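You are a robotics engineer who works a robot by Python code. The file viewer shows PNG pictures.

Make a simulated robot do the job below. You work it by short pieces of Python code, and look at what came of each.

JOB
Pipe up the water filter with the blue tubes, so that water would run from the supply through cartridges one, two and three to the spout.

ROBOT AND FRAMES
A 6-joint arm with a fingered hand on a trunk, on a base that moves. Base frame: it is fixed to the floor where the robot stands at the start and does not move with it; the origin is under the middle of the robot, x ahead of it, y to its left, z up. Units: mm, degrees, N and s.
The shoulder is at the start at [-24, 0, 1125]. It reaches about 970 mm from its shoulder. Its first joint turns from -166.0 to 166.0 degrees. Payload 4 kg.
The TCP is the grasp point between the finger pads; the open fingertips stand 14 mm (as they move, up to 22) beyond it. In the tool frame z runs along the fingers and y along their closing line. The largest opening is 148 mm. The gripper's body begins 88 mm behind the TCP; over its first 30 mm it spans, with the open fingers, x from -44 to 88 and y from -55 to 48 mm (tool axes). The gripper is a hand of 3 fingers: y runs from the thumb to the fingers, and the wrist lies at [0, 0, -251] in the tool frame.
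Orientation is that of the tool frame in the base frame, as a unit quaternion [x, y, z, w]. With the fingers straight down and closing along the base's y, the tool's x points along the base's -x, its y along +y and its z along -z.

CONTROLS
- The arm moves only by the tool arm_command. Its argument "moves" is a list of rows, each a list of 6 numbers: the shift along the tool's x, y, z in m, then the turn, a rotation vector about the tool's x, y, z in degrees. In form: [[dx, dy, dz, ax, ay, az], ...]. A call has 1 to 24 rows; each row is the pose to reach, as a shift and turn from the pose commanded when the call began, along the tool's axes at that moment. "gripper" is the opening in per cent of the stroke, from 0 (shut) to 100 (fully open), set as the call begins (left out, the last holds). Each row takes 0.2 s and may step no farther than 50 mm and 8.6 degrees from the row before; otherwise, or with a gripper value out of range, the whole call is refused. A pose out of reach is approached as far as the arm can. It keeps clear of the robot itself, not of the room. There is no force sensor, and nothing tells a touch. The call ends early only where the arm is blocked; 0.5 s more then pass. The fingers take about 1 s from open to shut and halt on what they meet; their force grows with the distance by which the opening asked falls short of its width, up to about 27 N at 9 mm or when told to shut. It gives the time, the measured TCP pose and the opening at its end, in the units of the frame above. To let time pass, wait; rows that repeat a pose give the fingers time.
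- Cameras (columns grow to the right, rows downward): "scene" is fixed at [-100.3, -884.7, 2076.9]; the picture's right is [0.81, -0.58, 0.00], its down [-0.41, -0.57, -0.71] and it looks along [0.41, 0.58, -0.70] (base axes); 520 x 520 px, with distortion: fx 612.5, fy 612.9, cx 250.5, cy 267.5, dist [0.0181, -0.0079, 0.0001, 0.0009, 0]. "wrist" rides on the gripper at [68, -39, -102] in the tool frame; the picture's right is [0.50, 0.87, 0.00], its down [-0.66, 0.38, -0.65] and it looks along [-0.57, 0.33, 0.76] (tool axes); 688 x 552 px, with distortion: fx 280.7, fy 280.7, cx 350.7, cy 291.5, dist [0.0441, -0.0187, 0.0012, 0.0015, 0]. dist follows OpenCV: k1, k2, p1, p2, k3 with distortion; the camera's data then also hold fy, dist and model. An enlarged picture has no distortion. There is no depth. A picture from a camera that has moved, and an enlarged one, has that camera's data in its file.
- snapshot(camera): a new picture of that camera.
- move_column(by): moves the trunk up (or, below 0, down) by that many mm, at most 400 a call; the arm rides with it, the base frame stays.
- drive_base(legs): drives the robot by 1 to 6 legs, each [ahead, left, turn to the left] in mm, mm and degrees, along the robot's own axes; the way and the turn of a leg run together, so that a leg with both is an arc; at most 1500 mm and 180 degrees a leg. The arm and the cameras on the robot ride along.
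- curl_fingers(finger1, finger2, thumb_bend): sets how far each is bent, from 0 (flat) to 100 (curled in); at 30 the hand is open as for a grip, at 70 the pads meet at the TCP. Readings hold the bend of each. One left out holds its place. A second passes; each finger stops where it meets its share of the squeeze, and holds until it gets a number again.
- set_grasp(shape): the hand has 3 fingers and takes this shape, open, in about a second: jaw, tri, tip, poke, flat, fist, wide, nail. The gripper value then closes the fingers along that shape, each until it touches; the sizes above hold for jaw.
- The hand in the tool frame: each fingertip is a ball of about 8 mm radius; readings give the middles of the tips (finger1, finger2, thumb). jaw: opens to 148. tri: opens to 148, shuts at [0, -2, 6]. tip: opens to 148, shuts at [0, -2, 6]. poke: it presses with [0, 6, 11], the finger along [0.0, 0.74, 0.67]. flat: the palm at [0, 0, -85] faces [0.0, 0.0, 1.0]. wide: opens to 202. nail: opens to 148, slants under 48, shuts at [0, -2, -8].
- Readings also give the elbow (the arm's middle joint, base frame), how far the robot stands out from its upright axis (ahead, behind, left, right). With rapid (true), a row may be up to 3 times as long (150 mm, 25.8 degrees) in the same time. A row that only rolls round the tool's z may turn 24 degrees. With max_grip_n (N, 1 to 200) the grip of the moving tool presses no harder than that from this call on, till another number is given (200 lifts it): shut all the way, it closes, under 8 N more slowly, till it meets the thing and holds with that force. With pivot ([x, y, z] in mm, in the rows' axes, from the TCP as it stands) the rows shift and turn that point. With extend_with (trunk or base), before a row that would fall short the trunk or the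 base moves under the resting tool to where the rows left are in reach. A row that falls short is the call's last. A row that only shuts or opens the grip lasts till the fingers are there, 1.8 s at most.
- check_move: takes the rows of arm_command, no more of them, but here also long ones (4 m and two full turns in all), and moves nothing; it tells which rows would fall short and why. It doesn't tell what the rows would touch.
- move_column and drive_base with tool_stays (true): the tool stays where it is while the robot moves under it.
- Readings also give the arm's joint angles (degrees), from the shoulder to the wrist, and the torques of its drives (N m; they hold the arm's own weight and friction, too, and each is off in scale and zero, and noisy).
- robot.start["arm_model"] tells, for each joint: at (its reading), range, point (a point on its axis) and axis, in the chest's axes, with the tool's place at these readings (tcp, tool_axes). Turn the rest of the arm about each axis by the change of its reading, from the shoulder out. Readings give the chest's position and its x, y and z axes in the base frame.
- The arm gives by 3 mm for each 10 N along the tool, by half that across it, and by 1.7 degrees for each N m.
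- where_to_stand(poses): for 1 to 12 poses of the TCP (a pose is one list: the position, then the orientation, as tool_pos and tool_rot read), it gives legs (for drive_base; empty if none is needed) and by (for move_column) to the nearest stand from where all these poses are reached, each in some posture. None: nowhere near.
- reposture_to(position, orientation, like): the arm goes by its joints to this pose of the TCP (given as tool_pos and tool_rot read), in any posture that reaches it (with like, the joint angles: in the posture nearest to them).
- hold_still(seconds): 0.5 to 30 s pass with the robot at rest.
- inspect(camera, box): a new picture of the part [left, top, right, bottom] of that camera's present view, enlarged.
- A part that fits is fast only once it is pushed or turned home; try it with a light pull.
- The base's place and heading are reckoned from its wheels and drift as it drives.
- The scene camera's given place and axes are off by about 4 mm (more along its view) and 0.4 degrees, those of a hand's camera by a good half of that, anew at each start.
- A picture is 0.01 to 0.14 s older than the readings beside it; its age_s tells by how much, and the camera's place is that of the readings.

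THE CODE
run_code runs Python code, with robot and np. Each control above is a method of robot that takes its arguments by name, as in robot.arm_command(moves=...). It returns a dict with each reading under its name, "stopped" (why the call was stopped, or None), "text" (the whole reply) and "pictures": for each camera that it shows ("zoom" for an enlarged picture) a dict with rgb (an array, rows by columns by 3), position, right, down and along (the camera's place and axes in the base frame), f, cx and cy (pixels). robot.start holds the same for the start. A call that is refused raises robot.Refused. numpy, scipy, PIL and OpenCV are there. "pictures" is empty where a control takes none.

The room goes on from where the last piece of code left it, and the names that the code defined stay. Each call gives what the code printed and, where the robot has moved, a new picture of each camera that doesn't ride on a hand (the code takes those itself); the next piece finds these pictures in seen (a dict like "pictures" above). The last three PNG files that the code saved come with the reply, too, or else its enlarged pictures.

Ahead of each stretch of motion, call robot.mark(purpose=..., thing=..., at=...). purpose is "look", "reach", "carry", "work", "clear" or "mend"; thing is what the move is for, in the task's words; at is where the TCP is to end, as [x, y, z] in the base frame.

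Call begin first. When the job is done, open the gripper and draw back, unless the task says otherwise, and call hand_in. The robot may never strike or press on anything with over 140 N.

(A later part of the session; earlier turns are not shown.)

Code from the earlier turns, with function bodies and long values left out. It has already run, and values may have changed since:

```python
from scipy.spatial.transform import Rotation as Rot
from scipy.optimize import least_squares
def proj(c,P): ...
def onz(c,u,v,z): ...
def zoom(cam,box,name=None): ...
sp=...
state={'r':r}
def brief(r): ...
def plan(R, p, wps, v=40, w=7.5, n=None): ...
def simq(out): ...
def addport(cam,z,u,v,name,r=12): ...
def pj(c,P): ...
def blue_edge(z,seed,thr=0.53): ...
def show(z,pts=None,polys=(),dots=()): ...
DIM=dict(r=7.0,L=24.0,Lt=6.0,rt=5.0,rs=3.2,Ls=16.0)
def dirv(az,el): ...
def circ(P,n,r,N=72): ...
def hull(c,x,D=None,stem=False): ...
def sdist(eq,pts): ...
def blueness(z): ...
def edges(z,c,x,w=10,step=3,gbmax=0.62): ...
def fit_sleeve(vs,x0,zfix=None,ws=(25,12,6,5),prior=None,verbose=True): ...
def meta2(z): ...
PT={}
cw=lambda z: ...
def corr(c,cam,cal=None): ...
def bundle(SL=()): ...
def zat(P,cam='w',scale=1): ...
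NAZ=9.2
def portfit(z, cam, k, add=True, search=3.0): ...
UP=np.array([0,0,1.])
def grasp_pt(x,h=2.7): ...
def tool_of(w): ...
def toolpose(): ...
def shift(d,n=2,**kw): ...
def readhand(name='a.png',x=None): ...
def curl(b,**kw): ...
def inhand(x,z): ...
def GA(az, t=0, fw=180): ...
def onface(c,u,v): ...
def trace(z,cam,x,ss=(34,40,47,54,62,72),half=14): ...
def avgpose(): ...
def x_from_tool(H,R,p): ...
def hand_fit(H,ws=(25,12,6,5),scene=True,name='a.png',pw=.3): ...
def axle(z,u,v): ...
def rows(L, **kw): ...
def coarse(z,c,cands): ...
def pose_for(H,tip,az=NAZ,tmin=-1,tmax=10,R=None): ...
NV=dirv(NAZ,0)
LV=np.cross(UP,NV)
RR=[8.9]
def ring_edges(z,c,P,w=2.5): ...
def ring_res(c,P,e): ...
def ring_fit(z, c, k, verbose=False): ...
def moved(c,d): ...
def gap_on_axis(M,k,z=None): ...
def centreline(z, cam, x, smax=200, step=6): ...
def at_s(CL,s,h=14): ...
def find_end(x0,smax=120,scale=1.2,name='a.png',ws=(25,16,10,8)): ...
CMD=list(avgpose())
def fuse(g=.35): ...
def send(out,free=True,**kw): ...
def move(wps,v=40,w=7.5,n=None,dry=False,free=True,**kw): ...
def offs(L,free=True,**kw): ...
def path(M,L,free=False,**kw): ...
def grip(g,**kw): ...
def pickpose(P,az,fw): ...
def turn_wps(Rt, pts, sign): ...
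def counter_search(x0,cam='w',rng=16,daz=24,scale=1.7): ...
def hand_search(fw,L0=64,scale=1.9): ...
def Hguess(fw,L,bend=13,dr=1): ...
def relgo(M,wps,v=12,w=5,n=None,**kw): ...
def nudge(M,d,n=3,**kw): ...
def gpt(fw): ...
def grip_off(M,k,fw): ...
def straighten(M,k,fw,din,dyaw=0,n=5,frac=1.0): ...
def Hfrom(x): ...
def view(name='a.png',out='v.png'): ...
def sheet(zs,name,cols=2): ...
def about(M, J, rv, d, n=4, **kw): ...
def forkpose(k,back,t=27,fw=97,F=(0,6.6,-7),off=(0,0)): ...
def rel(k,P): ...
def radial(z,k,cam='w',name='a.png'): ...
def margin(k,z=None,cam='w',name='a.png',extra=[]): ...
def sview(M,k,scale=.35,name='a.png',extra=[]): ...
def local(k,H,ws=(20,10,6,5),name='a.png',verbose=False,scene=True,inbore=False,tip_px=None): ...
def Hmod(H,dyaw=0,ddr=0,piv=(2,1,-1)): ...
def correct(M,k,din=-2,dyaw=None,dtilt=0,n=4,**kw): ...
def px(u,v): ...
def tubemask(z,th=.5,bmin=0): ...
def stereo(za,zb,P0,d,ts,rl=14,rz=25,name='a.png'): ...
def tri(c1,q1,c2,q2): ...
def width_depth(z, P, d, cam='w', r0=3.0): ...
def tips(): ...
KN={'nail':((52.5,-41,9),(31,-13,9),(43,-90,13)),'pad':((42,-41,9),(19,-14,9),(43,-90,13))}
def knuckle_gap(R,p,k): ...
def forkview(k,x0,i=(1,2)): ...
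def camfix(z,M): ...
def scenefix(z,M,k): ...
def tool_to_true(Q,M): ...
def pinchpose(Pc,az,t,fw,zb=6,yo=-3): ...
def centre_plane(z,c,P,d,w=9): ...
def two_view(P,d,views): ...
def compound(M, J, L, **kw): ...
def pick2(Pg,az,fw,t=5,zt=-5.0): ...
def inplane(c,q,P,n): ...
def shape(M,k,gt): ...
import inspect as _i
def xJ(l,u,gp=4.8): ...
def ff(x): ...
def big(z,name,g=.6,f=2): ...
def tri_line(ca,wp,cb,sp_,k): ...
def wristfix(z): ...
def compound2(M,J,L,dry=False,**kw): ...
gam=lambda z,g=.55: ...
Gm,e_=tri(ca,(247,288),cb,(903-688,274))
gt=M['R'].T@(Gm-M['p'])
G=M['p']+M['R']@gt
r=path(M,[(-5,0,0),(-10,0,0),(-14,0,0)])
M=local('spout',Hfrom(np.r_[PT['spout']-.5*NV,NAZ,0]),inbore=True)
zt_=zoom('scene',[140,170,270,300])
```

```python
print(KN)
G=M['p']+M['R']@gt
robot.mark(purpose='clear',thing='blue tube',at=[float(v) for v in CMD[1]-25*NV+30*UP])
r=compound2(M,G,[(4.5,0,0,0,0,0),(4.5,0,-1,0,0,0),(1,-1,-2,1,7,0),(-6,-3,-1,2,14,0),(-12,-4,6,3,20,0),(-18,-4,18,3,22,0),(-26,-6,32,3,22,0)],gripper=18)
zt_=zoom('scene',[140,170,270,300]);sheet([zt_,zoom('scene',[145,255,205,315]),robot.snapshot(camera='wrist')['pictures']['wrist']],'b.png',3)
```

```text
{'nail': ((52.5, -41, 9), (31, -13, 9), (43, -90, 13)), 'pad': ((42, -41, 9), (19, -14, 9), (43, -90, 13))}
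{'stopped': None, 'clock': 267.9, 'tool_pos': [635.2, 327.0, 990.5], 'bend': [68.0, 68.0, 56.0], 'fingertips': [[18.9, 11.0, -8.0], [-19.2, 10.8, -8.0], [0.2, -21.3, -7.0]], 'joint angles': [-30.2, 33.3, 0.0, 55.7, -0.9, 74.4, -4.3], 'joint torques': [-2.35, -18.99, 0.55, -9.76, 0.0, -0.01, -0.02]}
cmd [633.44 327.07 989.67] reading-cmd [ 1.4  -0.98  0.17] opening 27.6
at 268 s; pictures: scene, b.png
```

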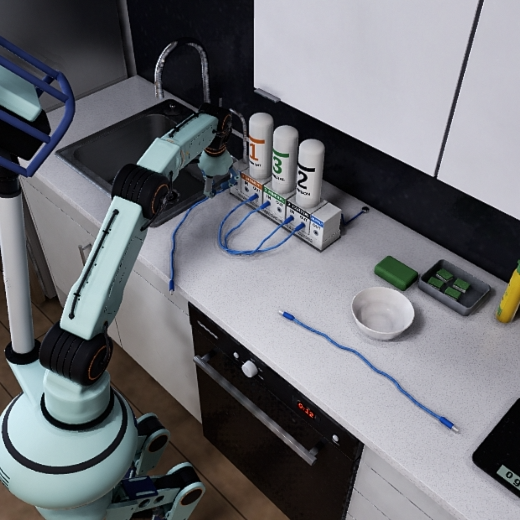

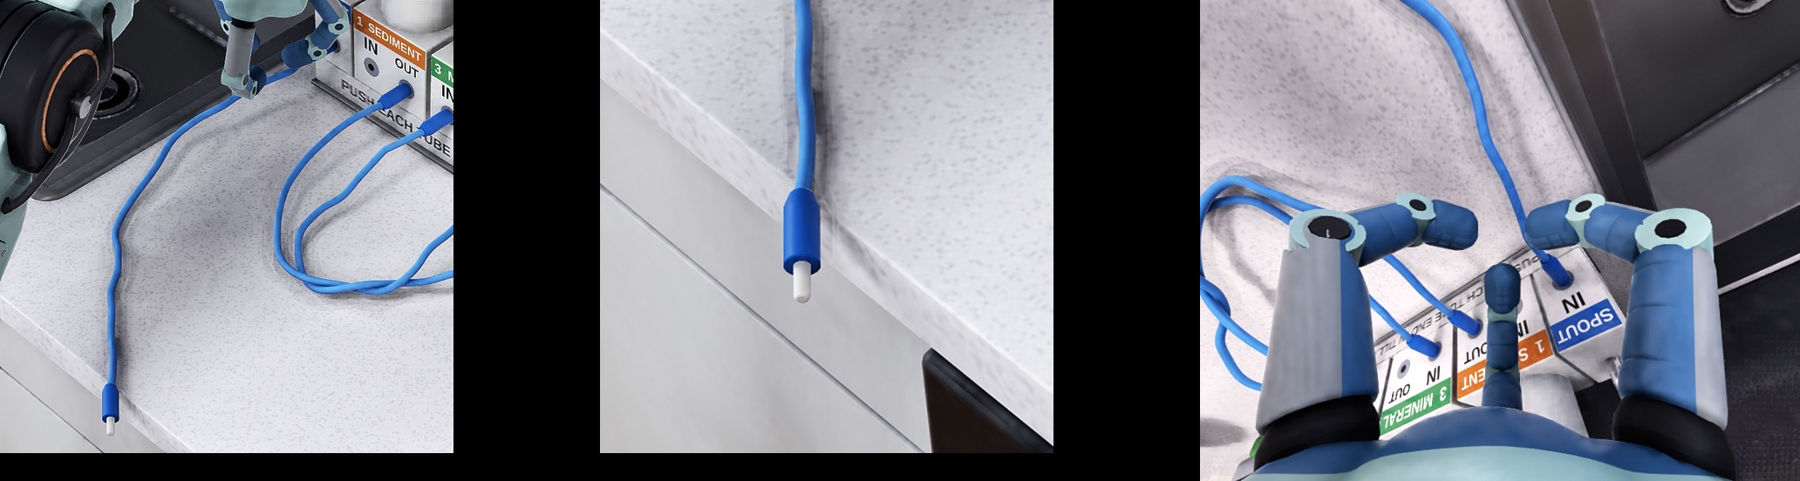

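```python
zs_=zoom('scene',[150,245,200,295]);cs_=corr(meta2(zs_),'s');bl=blueness(zs_)
pts=[]
for v in range(10,520,12):
    w_=np.clip(bl[v]-.25,0,.2)
    if w_.sum()>1: pts.append((float((w_*np.arange(520)).sum()/w_.sum()),v,int((w_>.1).sum())))
print([(round(a),b,c) for a,b,c in pts])
print(np.array([onz(cs_,a,b,913.5) for a,b,c in pts]).round(1)[::2])
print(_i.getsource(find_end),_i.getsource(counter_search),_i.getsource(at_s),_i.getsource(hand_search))
sheet([zs_],'a.png',1)
```

```text
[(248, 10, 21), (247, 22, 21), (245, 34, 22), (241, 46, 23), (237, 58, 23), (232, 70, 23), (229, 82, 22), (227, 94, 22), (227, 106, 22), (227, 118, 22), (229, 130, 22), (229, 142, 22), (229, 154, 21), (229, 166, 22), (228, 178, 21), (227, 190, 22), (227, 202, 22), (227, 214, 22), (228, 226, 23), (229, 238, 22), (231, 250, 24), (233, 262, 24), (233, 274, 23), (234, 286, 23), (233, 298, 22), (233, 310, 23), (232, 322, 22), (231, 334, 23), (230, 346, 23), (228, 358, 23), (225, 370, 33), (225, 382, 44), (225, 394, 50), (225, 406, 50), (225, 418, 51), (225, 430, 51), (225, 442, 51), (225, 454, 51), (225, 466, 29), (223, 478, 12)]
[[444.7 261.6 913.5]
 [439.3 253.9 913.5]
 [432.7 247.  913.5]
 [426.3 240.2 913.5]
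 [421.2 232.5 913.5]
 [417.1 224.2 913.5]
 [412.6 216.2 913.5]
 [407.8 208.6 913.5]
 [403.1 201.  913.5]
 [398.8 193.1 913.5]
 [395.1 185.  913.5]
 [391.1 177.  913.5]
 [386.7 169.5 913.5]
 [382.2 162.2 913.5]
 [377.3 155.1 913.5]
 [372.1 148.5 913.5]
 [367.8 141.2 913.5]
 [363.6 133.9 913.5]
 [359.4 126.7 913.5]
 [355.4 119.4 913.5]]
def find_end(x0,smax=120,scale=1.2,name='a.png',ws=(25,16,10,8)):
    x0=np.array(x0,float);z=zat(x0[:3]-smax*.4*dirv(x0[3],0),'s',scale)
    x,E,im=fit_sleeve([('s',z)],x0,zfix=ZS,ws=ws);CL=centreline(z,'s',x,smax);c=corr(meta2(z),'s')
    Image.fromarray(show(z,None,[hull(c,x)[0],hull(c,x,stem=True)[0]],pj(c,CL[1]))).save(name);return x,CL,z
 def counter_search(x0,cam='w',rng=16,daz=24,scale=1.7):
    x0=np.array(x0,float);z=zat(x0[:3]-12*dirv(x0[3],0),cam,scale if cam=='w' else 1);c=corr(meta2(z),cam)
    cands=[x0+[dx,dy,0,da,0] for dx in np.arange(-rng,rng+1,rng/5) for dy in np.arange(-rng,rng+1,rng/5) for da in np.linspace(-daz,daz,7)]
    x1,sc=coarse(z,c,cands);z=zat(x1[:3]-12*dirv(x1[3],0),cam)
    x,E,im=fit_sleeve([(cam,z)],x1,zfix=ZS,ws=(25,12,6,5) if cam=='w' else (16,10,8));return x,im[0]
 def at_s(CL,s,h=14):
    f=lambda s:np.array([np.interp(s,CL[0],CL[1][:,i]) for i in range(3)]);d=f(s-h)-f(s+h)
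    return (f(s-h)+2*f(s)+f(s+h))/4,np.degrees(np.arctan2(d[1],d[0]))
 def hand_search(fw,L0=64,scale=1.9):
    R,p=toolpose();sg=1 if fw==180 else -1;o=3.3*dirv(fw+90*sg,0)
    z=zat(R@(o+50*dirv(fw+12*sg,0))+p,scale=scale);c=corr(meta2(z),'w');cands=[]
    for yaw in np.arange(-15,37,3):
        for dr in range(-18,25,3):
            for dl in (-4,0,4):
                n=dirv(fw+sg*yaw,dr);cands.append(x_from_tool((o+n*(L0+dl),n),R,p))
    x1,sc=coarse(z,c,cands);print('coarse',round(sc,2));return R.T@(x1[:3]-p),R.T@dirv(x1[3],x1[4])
at 268 s; pictures: a.png
```

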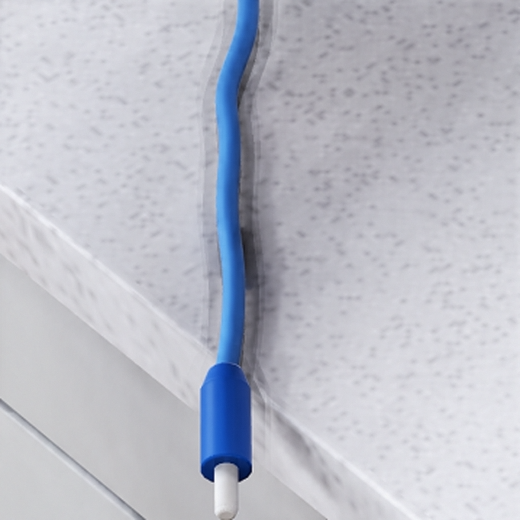

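```python
Pg=np.array([388.5,172.5,913.2]);azg=-121
def nbr_clear(R,p,k):
    # clearance of the finger links from the sleeves plugged in beside port k
    res={}
    for kk in ('spout','1out','3in','2in','2out'):
        if kk==k or np.linalg.norm(PT[kk]-PT[k])>80: continue
        S=[(PT[kk]-s*NV-UP*max(0,s-30)*.12,6.5 if s<26 else 3.3) for s in range(0,110,3)];m=99
        for a in (30,150,270):
            ch=[(11,-8,8),(31,-13,10),(52.5,-41,10)]
            for i in range(2):
                for f in np.linspace(0,1,9):
                    r_,z_,rad=np.array(ch[i])*(1-f)+np.array(ch[i+1])*f;c=p+R@(dirv(a,0)*r_+[0,0,z_]);m=min(m,min(np.linalg.norm(c-s)-rad-rs for s,rs in S))
        res[kk]=round(m,1)
    return res
for fw,ax in ((120,99),(180,201)):
    Rk,pk=pick2(Pg,azg,fw,t=4,zt=-3)
    Ri=GA(NAZ,3,ax);pi=PT['3out']-46*NV-Ri@np.array([0,0,-3])
    for sg in (-1,):
        wps=turn_wps(Rk,[(.4,[520,280,1010]),(.9,pk+[10,10,60]),(1,pk+[0,0,25]),(1,pk)],sg)
        out=plan(*CMD,wps,40,7.8);Q=simq(out);print(fw,len(out),Q.min(0).round(0),Q.max(0).round(0),Q[-1].round(0))
        sv=list(CMD);CMD[:]=[Rk,pk];out2=plan(Rk,pk,turn_wps(Ri,[(.05,pk+[0,0,30]),(.6,[520,120,1000]),(1,pi-40*NV),(1,pi)],+1),40,7.8);CMD[:]=sv
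        Q=simq(out+out2)[len(out):];print('   ',len(out2),Q.min(0).round(0),Q.max(0).round(0),Q[-1].round(0),nbr_clear(Ri,pi,'3out'))
```

```text
120 19 [-37.  -3.   0.  59. -12.  51.  -1.   0.] [-31.  31.   0. 123.  -2.  73. 130.   0.] [-32.   1.   0. 123. -10.  51. 130.   0.]
    18 [-33.  -4.   0.  55. -10.  54.  -2.   0.] [-15.  35.   0. 121.  -3.  77. 127.   0.] [-15.  35.   0.  55.  -3.  77.  -2.   0.] {'3in': np.float64(3.9), '2in': np.float64(10.7)}
180 12 [-36.  -3.   0.  60. -10.  52.  -1.   0.] [-31.  30.   0. 122.  -2.  73.  68.   0.] [-31.   1.   0. 122. -10.  52.  68.   0.]
    23 [ -32.   -4.    0.   55.  -10.   54. -104.    0.] [-15.  35.   0. 121.  -3.  77.  65.   0.] [ -15.   35.    0.   55.   -3.   77. -104.    0.] {'3in': np.float64(4.8), '2in': np.float64(8.5)}
at 268 s; pictures: none, as the robot has not moved
```

```python
Rk,pk=pick2(Pg,azg,120,t=4,zt=-3.3)
robot.mark(purpose='reach',thing='blue tube',at=[float(v) for v in pk])
wps=turn_wps(Rk,[(.4,[520,275,1005]),(.88,pk+[14,14,52]),(1,pk+[0,0,22])],-1)
r=move(wps,40,7.8,gripper=15)
za=zat(Pg+14*dirv(azg,0),'w',2.3);zb=zat(Pg+10*dirv(azg,0),'s',.5)
ca,cb=corr(meta2(za),'w'),corr(meta2(zb),'s')
Ls=np.array([onz(cs_,a,b,913.2) for a,b,c in pts[12:31:2]])
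sheet([show(za,None,[],pj(ca,Ls)),show(zb,None,[],pj(cb,Ls))],'a.png',2)
```

```text
{'stopped': None, 'clock': 272.1, 'tool_pos': [385.1, 175.0, 930.6], 'bend': [70.0, 70.0, 58.0], 'fingertips': [[15.5, 9.4, -8.1], [-16.1, 9.9, -9.6], [0.2, -18.9, -8.0]], 'joint angles': [-32.6, -1.2, 0.0, 120.9, -9.4, 54.5, 129.2], 'joint torques': [-1.34, -9.05, 0.55, -7.7, -0.19, -0.01, -0.07]}
cmd [384.73 174.47 931.21] reading-cmd [-0.64  0.31 -1.99] opening 21.9
at 272 s; pictures: scene, a.png
```

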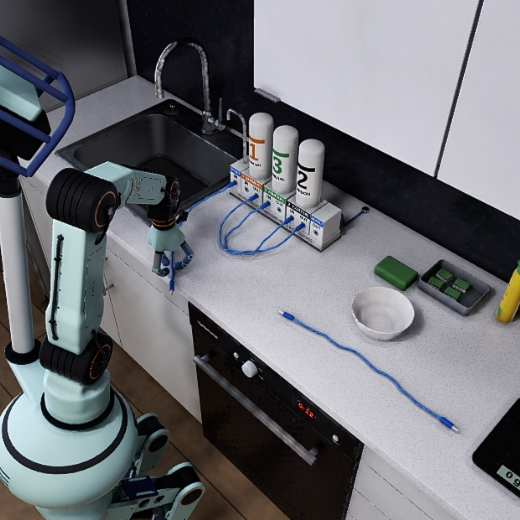

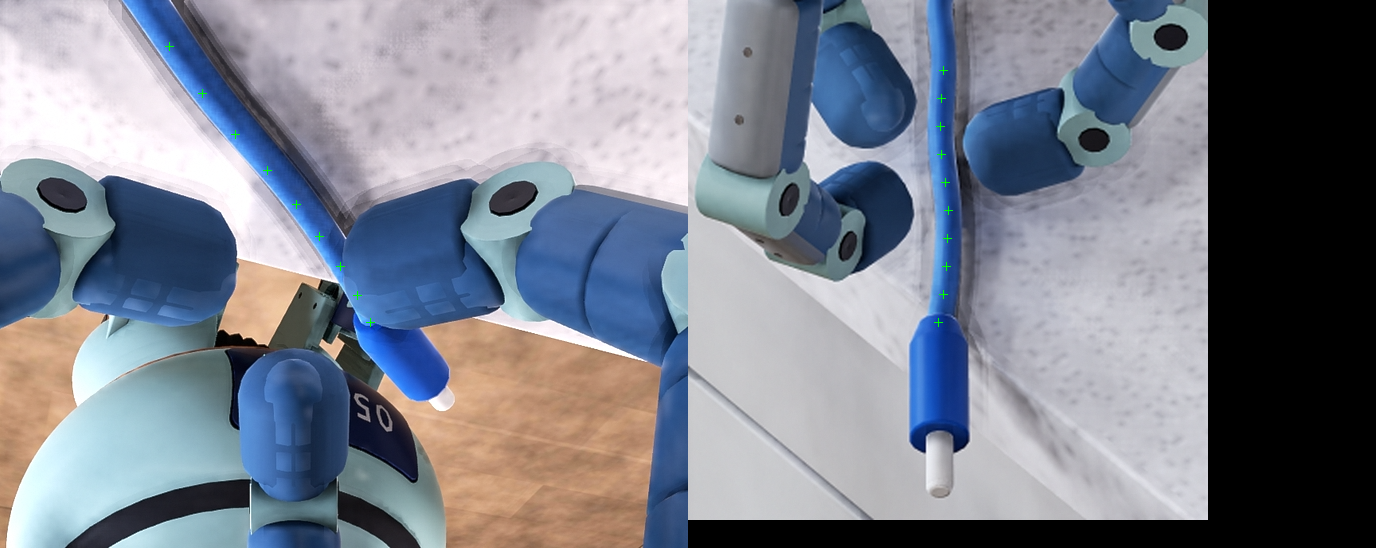

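```python
x0=np.r_[onz(cb,251,440,911),-121,-8]
zw_=zat(x0[:3]-10*dirv(-121,0),'w',1.0)
x,E,im=fit_sleeve([('w',zw_),('s',zb)],x0,ws=(30,16,8,5));print(x)
J=x[:3]-29.7*dirv(x[3],x[4]);print('J',J)
wp=np.array([(146,0),(172,46),(208,93),(241,134),(274,170),(303,204),(326,236),(343,262)],float)
# centre the picked wrist points on the tube
bl=blueness(za);w2=[]
for u,v in wp:
    us=np.arange(u-40,u+(40 if v<225 else 14));w_=np.clip(bl[int(v)+1,us.astype(int)]-.3,0,.1);w2.append(((w_*us).sum()/w_.sum(),v+1))
Lw=np.array([onz(ca,u,v,913.0) for u,v in w2[:6]]);print(Lw.round(1));print(Ls.round(1))
sheet(im,'a.png',2)
```

```text
sleeve [ 357.73  122.78  907.28 -118.98   -7.32] [(151, 1.32, 0.37), (190, 2.52, 0.29)]
[ 357.73  122.78  907.28 -118.98   -7.32]
J [372.01 148.55 911.06]
[[412.6 214.5 913. ]
 [408.4 207.6 913. ]
 [403.7 199.7 913. ]
 [399.6 191.6 913. ]
 [396.  183.2 913. ]
 [391.7 175.8 913. ]]
[[412.8 216.5 913.2]
 [407.9 208.9 913.2]
 [403.2 201.3 913.2]
 [398.9 193.4 913.2]
 [395.2 185.3 913.2]
 [391.3 177.3 913.2]
 [386.8 169.8 913.2]
 [382.3 162.5 913.2]
 [377.5 155.4 913.2]
 [372.2 148.7 913.2]]
at 272 s; pictures: a.png
```

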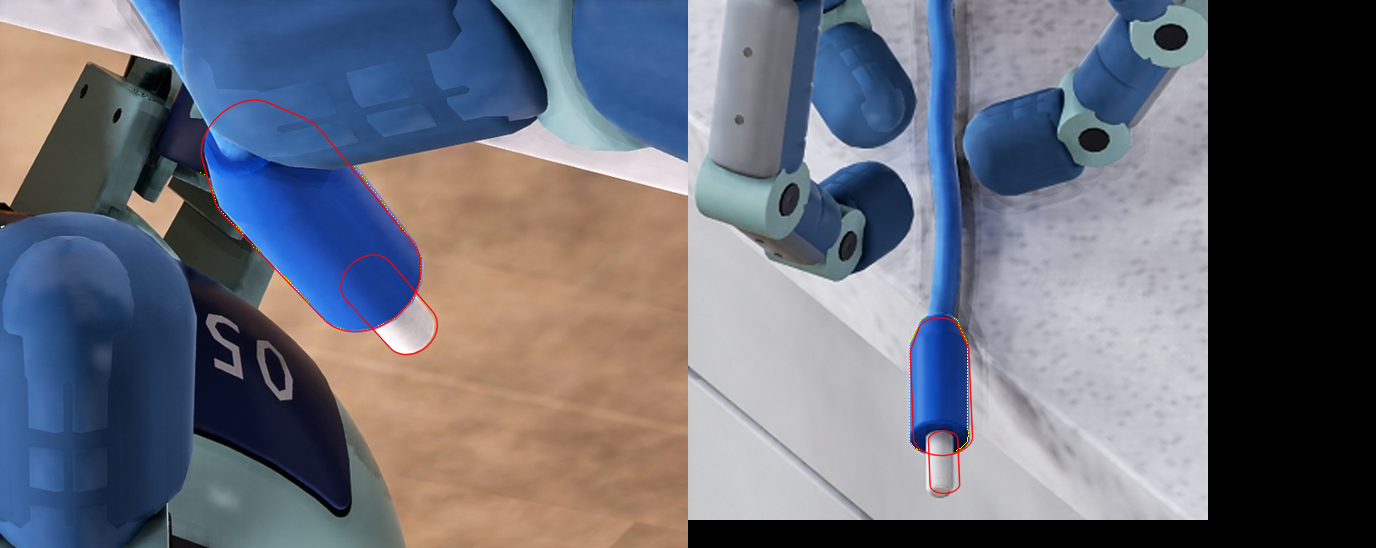

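```python
Pg=np.array([387.3,168.0,912.9]);azg=-123
Rk,pk=pick2(Pg,azg,120,t=3,zt=-3.3);print(pk)
r=move([(Rk,pk+[0,0,7]),(Rk,pk)],v=14,free=False)
robot.mark(purpose='carry',thing='blue tube',at=[float(v) for v in PT['3out']-87*NV])
r=offs([[0,0,0]]*4,False,gripper=0,max_grip_n=5);print(r['fingertips'])
r=offs([[1,0,6],[4,-1,14],[10,-2,22]],True);print(r['fingertips'])
H=hand_search(120,54);xf,H,vs=hand_fit(H)
```

```text
[383.85 170.03 909.6 ]
{'stopped': None, 'clock': 273.2, 'tool_pos': [384.4, 169.1, 909.8], 'bend': [70.0, 70.0, 58.0], 'fingertips': [[15.5, 9.4, -8.1], [-16.1, 9.9, -9.6], [0.2, -18.9, -8.0]], 'joint angles': [-31.3, -0.1, 0.0, 123.5, -9.4, 50.3, 130.2], 'joint torques': [0.11, -8.73, -0.02, -6.35, -0.28, -0.03, -0.08]}
cmd [383.85 170.03 909.6 ] reading-cmd [ 0.2  -1.08  0.06] opening 22.0
{'stopped': None, 'clock': 274.8, 'tool_pos': [384.7, 170.8, 911.2], 'bend': [73.0, 74.0, 64.0], 'fingertips': [[8.9, 5.8, -7.5], [-7.8, 4.1, -8.2], [0.3, -8.2, -8.7]], 'joint angles': [-31.5, -0.2, 0.0, 123.4, -9.5, 50.4, 130.4], 'joint torques': [-0.48, -8.57, 0.32, -6.19, 0.03, -0.16, -0.07]}
cmd [383.85 170.03 909.6 ] reading-cmd [-0.79  0.02  1.36] opening 0.5
[[8.9, 5.8, -7.5], [-7.8, 4.1, -8.2], [0.3, -8.2, -8.7]]
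{'stopped': None, 'clock': 275.8, 'tool_pos': [393.7, 168.5, 931.7], 'bend': [73.0, 74.0, 64.0], 'fingertips': [[9.5, 5.7, -7.4], [-8.5, 3.2, -8.1], [0.3, -8.2, -8.7]], 'joint angles': [-30.7, -1.2, 0.0, 120.4, -8.8, 54.3, 128.7], 'joint torques': [-1.41, -9.1, 0.1, -7.73, -0.39, -0.04, -0.01]}
cmd [393.59 167.93 931.76] reading-cmd [-0.75 -0.29  0.43] opening 0.0
[[9.5, 5.7, -7.4], [-8.5, 3.2, -8.1], [0.3, -8.2, -8.7]]
coarse 0.38
sleeve [ 365.13  122.85  929.4  -123.6    -8.87] [(93, 0.74, 0.03)]
in hand: front [-25.02  45.21   5.95] tip [-31.03  55.29   8.48] yaw 120.79722155933351 droop 12.163020029002793
at 276 s; pictures: scene, a.png
```

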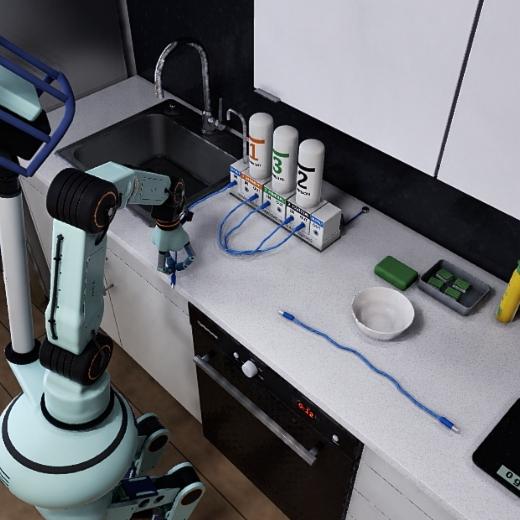

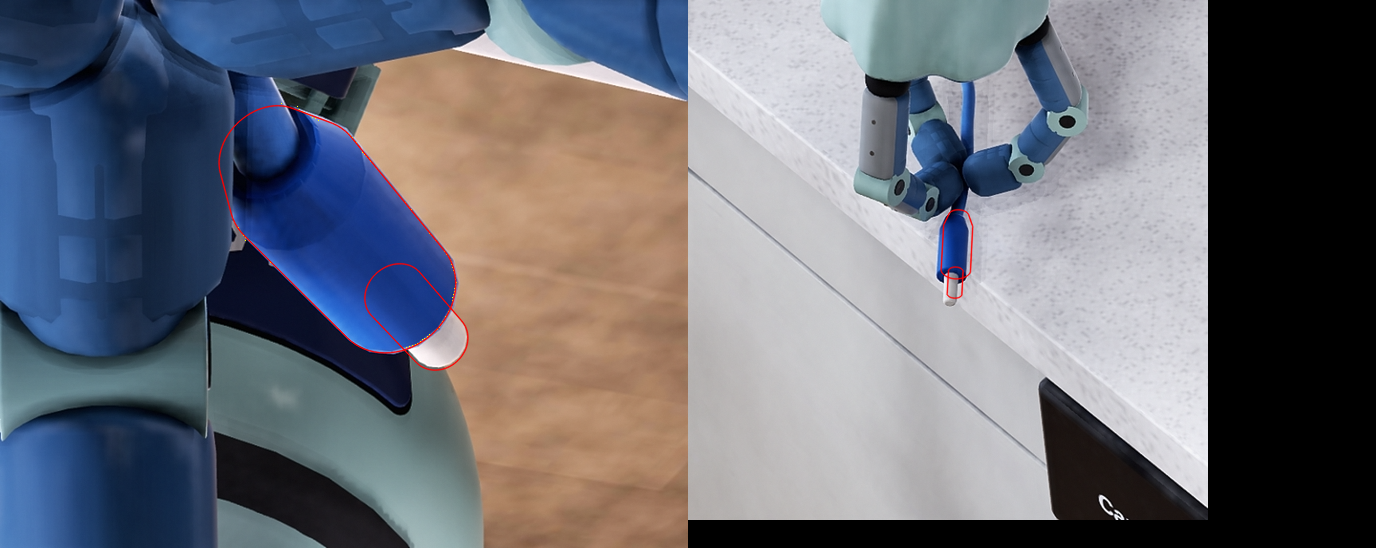

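```python
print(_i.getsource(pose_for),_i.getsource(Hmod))
H1=Hmod(H,-5,-1) if False else H
R3,p3=pose_for(H,PT['3out']-24*NV+2*UP,4,9)
print(rel('3out',p3),R3[:,2],nbr_clear(R3,p3+36*NV,'3out'),knuckle_gap(R3,p3+40*NV-2*UP,'3out'))
wps=turn_wps(R3,[(.06,[404,163,952]),(.42,[470,132,988]),(.8,[565,132,990]),(1,p3-22*NV+4*UP),(1,p3)],+1)
out=move(wps,36,7.5,dry=True)
```

```text
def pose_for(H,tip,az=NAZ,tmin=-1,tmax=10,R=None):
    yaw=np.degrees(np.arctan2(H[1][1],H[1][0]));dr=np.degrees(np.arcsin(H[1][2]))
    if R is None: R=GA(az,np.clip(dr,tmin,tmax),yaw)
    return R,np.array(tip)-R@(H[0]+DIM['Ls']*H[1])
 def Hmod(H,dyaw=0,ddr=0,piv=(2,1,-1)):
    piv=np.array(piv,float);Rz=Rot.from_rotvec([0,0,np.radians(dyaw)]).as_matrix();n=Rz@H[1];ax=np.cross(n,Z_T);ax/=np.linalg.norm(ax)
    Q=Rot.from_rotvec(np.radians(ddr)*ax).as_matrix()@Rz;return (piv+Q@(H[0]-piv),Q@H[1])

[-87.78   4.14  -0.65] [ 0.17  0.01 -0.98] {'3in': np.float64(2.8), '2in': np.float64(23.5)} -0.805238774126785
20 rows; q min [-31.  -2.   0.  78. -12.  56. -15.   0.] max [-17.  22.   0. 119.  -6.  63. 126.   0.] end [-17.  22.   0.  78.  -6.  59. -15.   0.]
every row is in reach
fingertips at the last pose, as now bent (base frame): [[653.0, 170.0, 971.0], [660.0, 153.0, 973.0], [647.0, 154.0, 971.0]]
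at 276 s; pictures: scene
```

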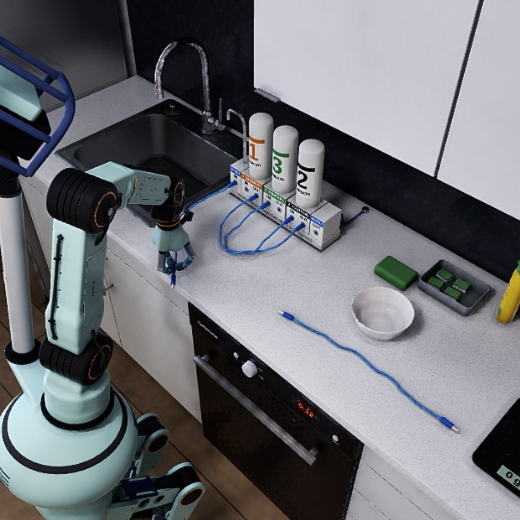

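```python
R3,p3=pose_for(H,PT['3out']-24*NV+2*UP,NAZ,4,9)
wps=turn_wps(R3,[(.06,[404,163,952]),(.42,[470,132,988]),(.8,[565,132,990]),(1,p3-22*NV+4*UP),(1,p3)],+1)
r=move(wps,36,7.5,max_grip_n=15);print(r['fingertips'])
H=hand_search(120,54);M=local('3out',H)
sheet([zat(M['p']+10*NV,'w',1.8),zat(M['p']+10*NV,'s',.4),zoom('scene',[160,150,320,310])],'b.png',3)
```

```text
{'stopped': None, 'clock': 280.4, 'tool_pos': [656.7, 152.1, 964.4], 'bend': [73.0, 75.0, 64.0], 'fingertips': [[8.3, 6.9, -7.4], [-5.6, 1.2, -8.8], [-0.3, -7.0, -8.2]], 'joint angles': [-15.9, 22.9, 0.0, 76.6, -4.5, 60.9, -22.3], 'joint torques': [-1.19, -18.07, 0.07, -9.24, -0.28, -0.3, -0.02]}
cmd [655.28 152.25 965.08] reading-cmd [ 1.49 -0.8  -1.65] opening 0.0
[[8.3, 6.9, -7.4], [-5.6, 1.2, -8.8], [-0.3, -7.0, -8.2]]
coarse 0.17
3out tip (in,left,up) [ -6.35 -23.7  -16.49] front gap 17.9 yaw -16.1 el -3.0 | cam [ 0.28  1.34 -0.36] bias -0.0 rings ['1out', '3out', '2out', 'supply'] edges 38 0
  in hand [-49.68  46.83  24.43] yaw 137.0 droop 11.6  TCP to face 86.5  knuckle to face 35.0
at 281 s; pictures: scene, a.png, b.png
```

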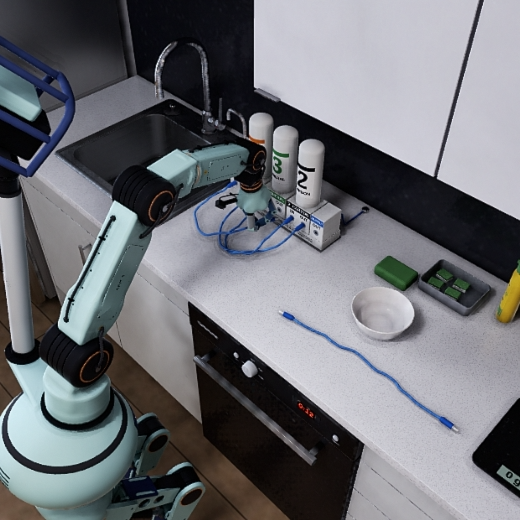

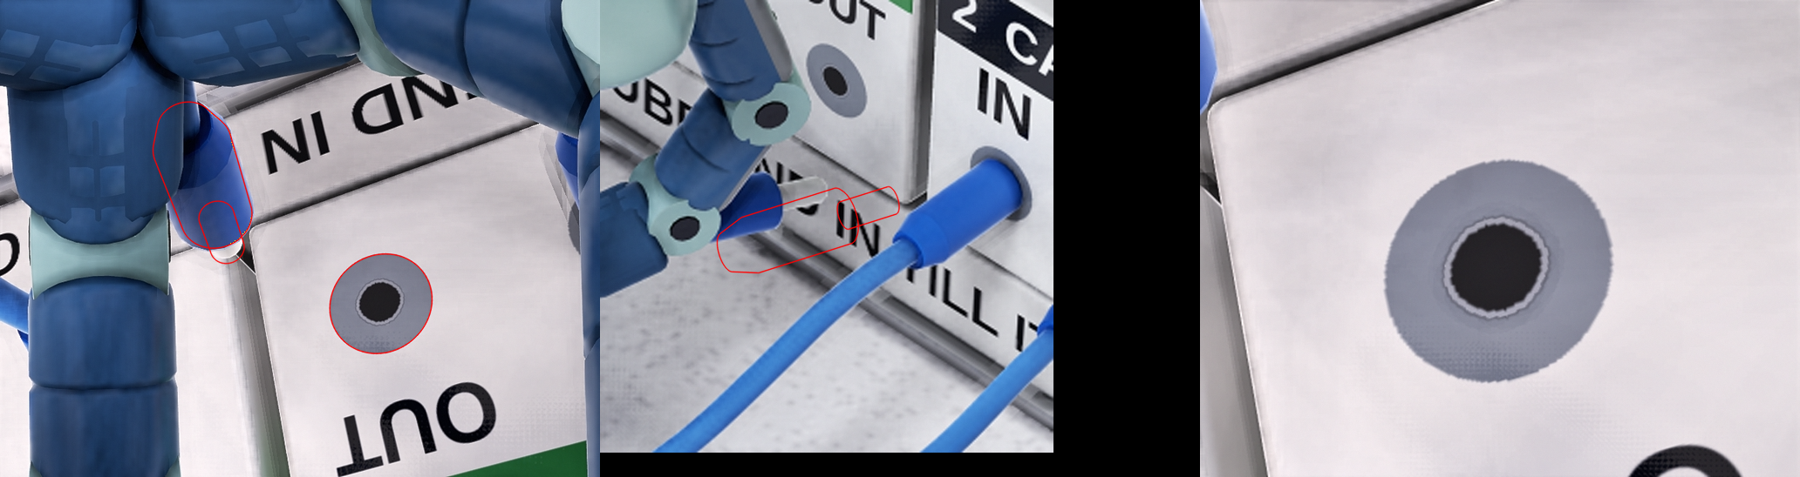

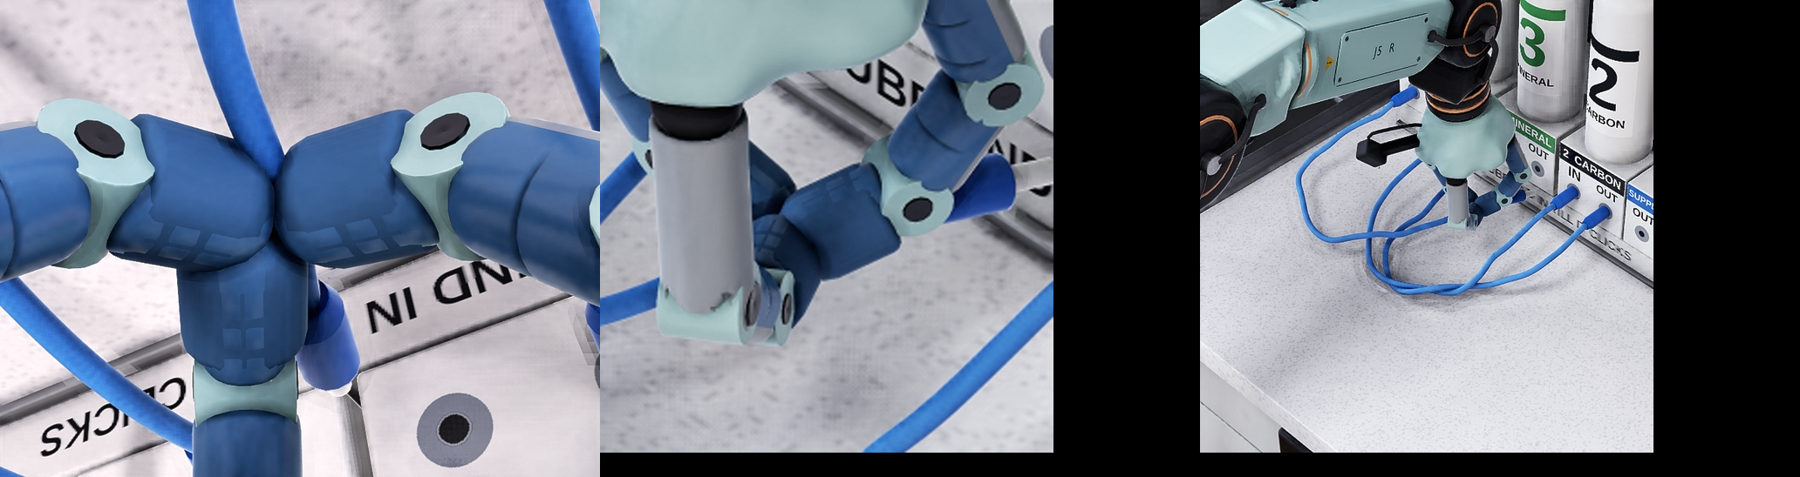

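```python
R,p=toolpose();best=[]
ca=camfix(M['zw'],M);o=ca['position'];n=dirv(M['x'][3],M['x'][4])
zb=zat(PT['3out']-40*NV-15*LV-5*UP,'s',.3);cb=scenefix(zb,M,'3out')
A=M['x'][:3];B=A-30*n
for f in np.arange(.8,1.0,.01):
    for df in np.arange(-.04,.041,.02):
        a=o+(A-o)*f;b=o+(B-o)*(f+df);nn=(a-b)/np.linalg.norm(a-b);xx=np.r_[a,np.degrees(np.arctan2(nn[1],nn[0])),np.degrees(np.arcsin(nn[2]))]
        e=edges(zb,cb,xx,3,1.5,gbmax=.5);sc=np.exp(-sdist(hull(cb,xx)[1],e)**2/2).sum() if len(e) else 0;best.append((sc,f,df,xx))
best.sort(key=lambda t:-t[0]);print([b[:3] for b in best[:4]]);x=best[0][3]
M=local('3out',Hfrom(x))
sheet([show(zb,None,[hull(cb,M['x'])[0],hull(cb,M['x'],stem=True)[0]]),zat(M['x'][:3]-10*NV,'w',1.0)],'b.png',2)
shape(M,'3out',np.array([2,-2,0.]))
```

```text
[(np.float64(48.37286686940186), np.float64(0.9000000000000001), np.float64(-0.04)), (np.float64(36.75093475565727), np.float64(0.8900000000000001), np.float64(0.019999999999999997)), (np.float64(28.560382055981933), np.float64(0.8900000000000001), np.float64(0.0)), (np.float64(22.00639593158401), np.float64(0.8900000000000001), np.float64(0.04))]
3out tip (in,left,up) [ -6.93 -23.43 -16.23] front gap 18.4 yaw -16.0 el -3.4 | cam [ 0.29  1.35 -0.36] bias -0.0 rings ['1out', '3out', '2out', 'supply'] edges 37 0
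  in hand [-49.2   46.49  24.  ] yaw 136.9 droop 12.0  TCP to face 86.5  knuckle to face 35.0
tip [ -6.9 -23.4 -16.2] rear [-46.9 -12.  -13.8] grip [-89.2  -0.8  -2.4] bow [ 0.4 -4.3] link yaw/el [-14.9 -15.1]
at 281 s; pictures: a.png, b.png
```

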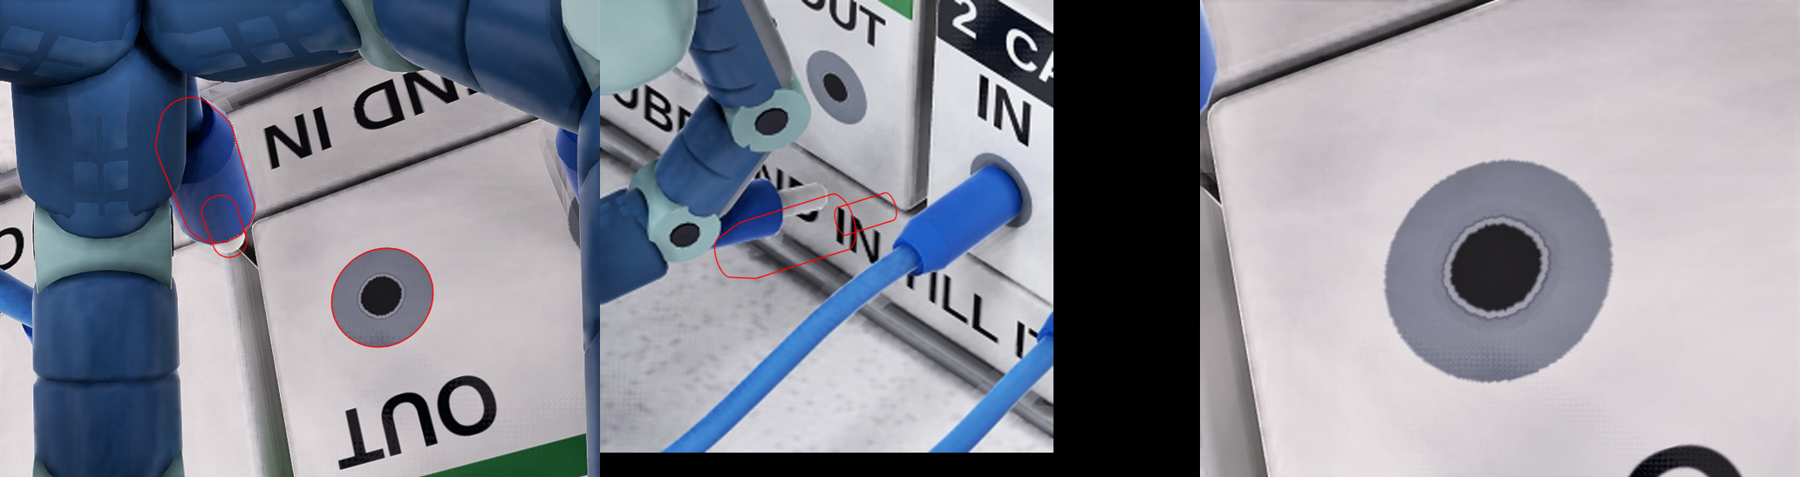

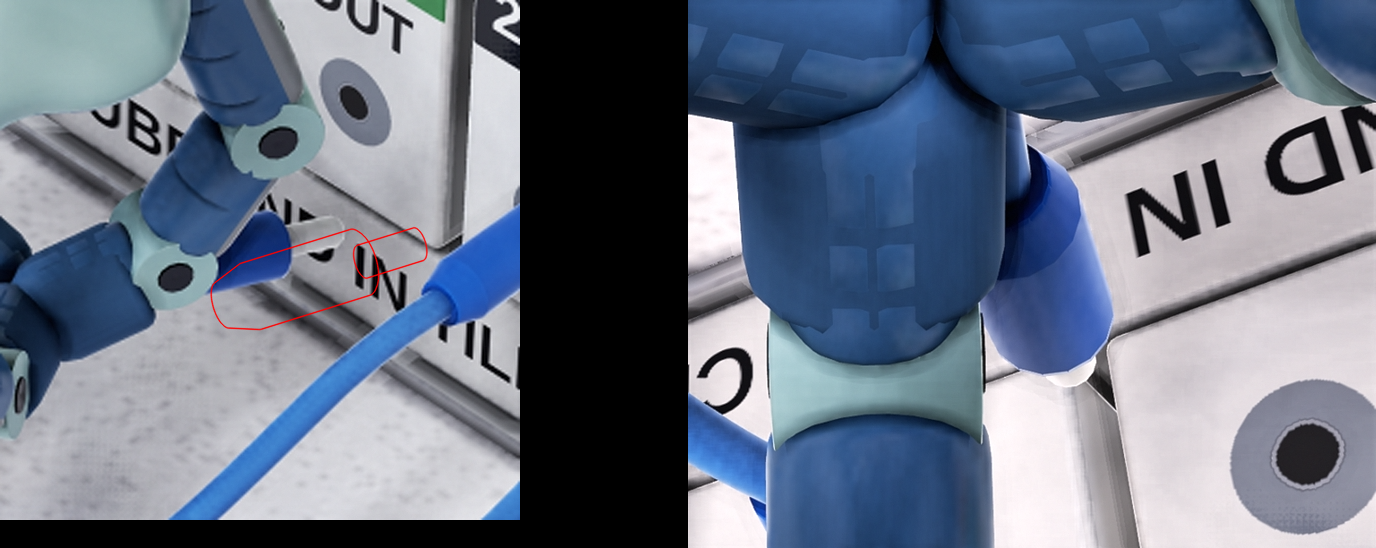

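```python
zw1=zat(M['x'][:3]-10*NV,'w',1.0);ca=camfix(zw1,M)
ew_=np.array([(1035,148),(1062,172),(1078,192),(1095,255),(1112,318),(1110,338),(1095,358),(1060,371),(1025,373),(1003,358),(985,312),(995,345)],float)-[688,0]
es_=np.array([(215,291),(250,286),(283,278),(291,255),(286,228),(272,212),(255,213)],float)
def ff(x): return np.r_[sdist(hull(ca,x)[1],ew_)/1.5,sdist(hull(cb,x)[1],es_),sdist(hull(cb,x,stem=True)[1],np.array([(344,233.),(330,214),(320,249)])),sdist(hull(ca,x,stem=True)[1],np.array([(382,387.),(404,377)]))/1.5]
s=least_squares(ff,best[0][3]);x=s.x;print(s.fun.round(1));n=dirv(x[3],x[4])
M['x']=x;M['tip']=x[:3]+12*n;M['e']=rel('3out',M['tip']);M['H']=(M['R'].T@(x[:3]-M['p']),M['R'].T@n)
print(M['H'],np.degrees(np.arctan2(M['H'][1][1],M['H'][1][0])),np.degrees(np.arcsin(M['H'][1][2])),'yaw',x[3]-NAZ,'el',x[4]);shape(M,'3out',np.array([2,-2,0.]))
print('J in tool',M['R'].T@(x[:3]-29.7*n-M['p']))
sheet([show(zw1,ew_,[hull(ca,x)[0],hull(ca,x,stem=True)[0]]),show(zb,es_,[hull(cb,x)[0],hull(cb,x,stem=True)[0]])],'a.png',2)
```

```text
[ 0.7 -2.   0.2 -1.5 -0.3  1.9  1.7 -1.4  1.7  1.1 -3.3  0.3 -1.4  1.6  1.2 -2.  -1.7 -1.7 -0.8  3.  -0.6 -1.5 -1.   0.4]
(array([-36.33,  36.82,  10.79]), array([-0.7 ,  0.65,  0.3 ])) 137.23107315287305 17.211945134504504 yaw -16.047163399204084 el -8.633114923569986
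tip [-23.8 -17.3  -6.6] rear [-63.4  -5.9  -0.3] grip [-89.2  -0.8  -2.4] bow [1.4 3.7] link yaw/el [-11.3   4.5]
J in tool [-15.51  17.56   2.  ]
at 281 s; pictures: a.png
```

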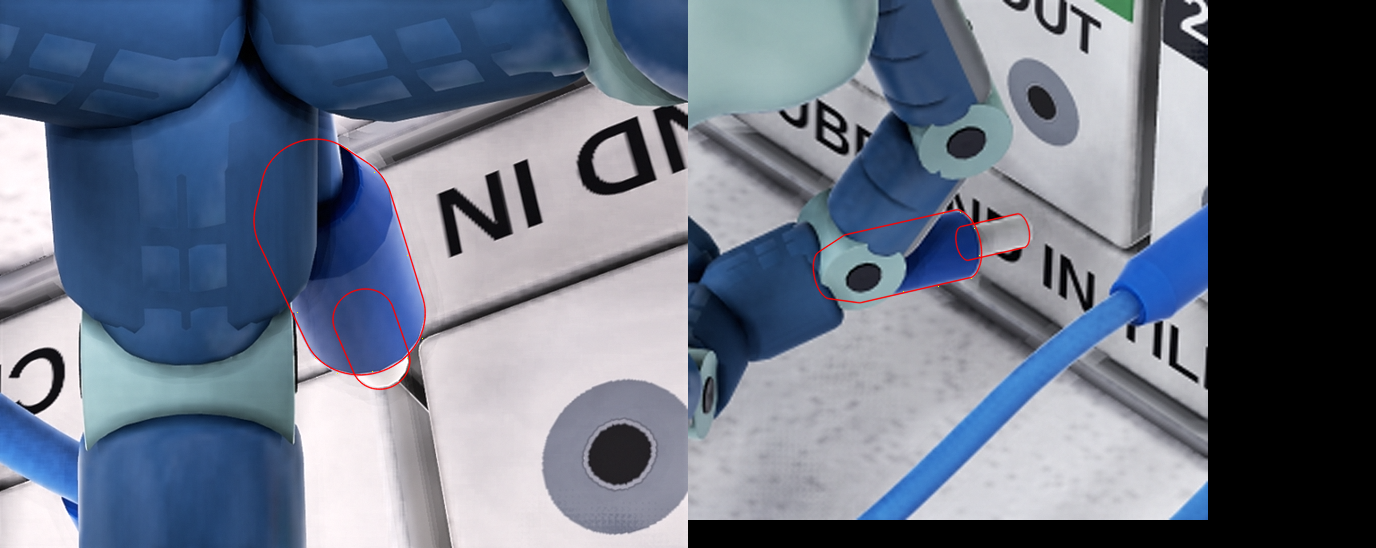

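```python
def local2(k,H,inbore=False,name='a.png',ws=(16,10,6,5)):
    R,p=toolpose();x0=x_from_tool(H,R,p);c0=(x0[:3]-10*NV+PT[k])/2
    zw=zat(c0,scale=1.3);zs=zat(c0,'s');z2=zat(x0[:3]-5*NV,'s',.33)
    full=corr(meta2(robot.snapshot(camera='wrist')['pictures']['wrist']),'w');rings=[]
    for kk in sp:
        u,v=proj(full,PT[kk])[0]
        if (PT[kk]-full['position'])@full['along']<40 or not(20<u<668 and 20<v<470) or np.linalg.norm(PT[kk]-PT[k])>150: continue
        z=zw if kk==k else zat(PT[kk]);c=corr(meta2(z),'w');f=ring_fit(z,c,kk,False)
        if f: rings.append((kk,c,f[1]))
    g=lambda y:np.concatenate([y/[1.2,1.2,1.2,.25,.25,.25]]+[ring_res(moved(c,y),PT[kk],e)/(.08 if kk==k else .2)/np.sqrt(len(e)/3) for kk,c,e in rings])
    d=least_squares(g,np.zeros(6),loss='soft_l1',f_scale=.7).x
    cw_=corr(meta2(zw),'w');ca=moved(cw_,d);Rd=Rot.from_rotvec(np.radians(d[3:])).as_matrix();Rt=Rd@R;pt=ca['position']+Rd@(p-cw_['position'])
    cb=scenefix(z2,dict(zs=zs),k);x0=x_from_tool(H,Rt,pt);x=x0.copy()
    for w_ in ws:
        ew=edges(zw,ca,x,w_,3);es=edges(z2,cb,x,w_*.7,2,gbmax=.5)
        def f(y):
            res=[(y[:5]-x0)/[4,4,4,6,6],[(y[5]+1.2)/.6]]
            if len(ew): res.append((sdist(hull(ca,y[:5])[1],ew)-y[5])/max(1,np.sqrt(len(ew)/12))/.7)
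            if len(es): res.append(sdist(hull(cb,y[:5])[1],es)/max(1,np.sqrt(len(es)/8))/1.0)
            if inbore:
                n=dirv(y[3],y[4]);q=y[:3]+n*((PT[k]-y[:3])@NV+1)/(n@NV)-PT[k];res.append(np.repeat([q@LV,q[2]],6)/.35)
            return np.concatenate(res)
        y=least_squares(f,np.r_[x,-1],loss='soft_l1',f_scale=.7).x;x=y[:5]
    n=dirv(x[3],x[4]);tip=x[:3]+DIM['Ls']*n;e=rel(k,tip);H2=(Rt.T@(x[:3]-pt),Rt.T@n)
    print(k,'tip',e.round(2),'front gap %.1f'%((PT[k]-x[:3])@NV),'yaw %.1f el %.1f'%(x[3]-NAZ,x[4]),'| cam',d[:3],'bias %.1f'%y[5],'rings',[r[0] for r in rings],'edges',len(ew),len(es))
    print('  in hand',H2[0],'yaw %.1f droop %.1f'%(np.degrees(np.arctan2(H2[1][1],H2[1][0]))%360,np.degrees(np.arcsin(H2[1][2]))),' TCP to face %.1f'%((PT[k]-pt)@NV),' knuckle to face %.1f'%knuckle_gap(Rt,pt,k),'force %.1f'%((-state['r']['joint torques'][5]-.2)/.25))
    sheet([show(zw,ew,[hull(ca,x)[0],hull(ca,x,stem=True)[0],pj(ca,circ(PT[k],NV,RR[0]))]),show(z2,es,[hull(cb,x)[0],hull(cb,x,stem=True)[0],pj(cb,circ(PT[k],NV,RR[0]))]),radial(zw,k) if inbore else zat(PT[k]-4*NV,scale=.6)],name,3)
    return dict(x=x,H=H2,R=Rt,p=pt,tip=tip,e=e,zw=zw,zs=zs,gap=(PT[k]-x[:3])@NV,bias=y[5])
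robot.mark(purpose='carry',thing='blue tube',at=[float(v) for v in PT['3out']-70*NV-4*UP])
r=correct(M,'3out',din=-5,dtilt=8.6,n=5);print(r['fingertips'])
M=local2('3out',M['H']);gt=np.array([2,-2,0.]);shape(M,'3out',gt)
```

```text
{'stopped': None, 'clock': 282.0, 'tool_pos': [673.3, 154.6, 962.8], 'bend': [73.0, 75.0, 64.0], 'fingertips': [[8.3, 6.9, -7.4], [-5.9, 0.0, -8.9], [-0.3, -7.0, -8.2]], 'joint angles': [-14.2, 20.3, 0.0, 82.8, -0.7, 48.7, -42.2], 'joint torques': [-0.91, -16.06, 0.55, -9.58, -0.25, -0.44, -0.02]}
cmd [672.06 154.28 962.03] reading-cmd [1.78 0.32 0.05] opening 0.0
[[8.3, 6.9, -7.4], [-5.9, 0.0, -8.9], [-0.3, -7.0, -8.2]]
3out tip [-4.75  0.04  1.33] front gap 16.7 yaw -0.4 el -0.4 | cam [-0.77  0.69 -0.06] bias -1.2 rings ['1in', '3in', '3out', '2in', '2out'] edges 45 39
  in hand [-36.41  36.27  10.4 ] yaw 138.1 droop 17.5  TCP to face 68.9  knuckle to face 21.1 force 1.0
tip [-4.7  0.   1.3] rear [-46.4   0.3   1.6] grip [-71.6  -1.9  -4.7] bow [1.5 4.1] link yaw/el [ 5.1 14.2]
at 282 s; pictures: scene, a.png
```

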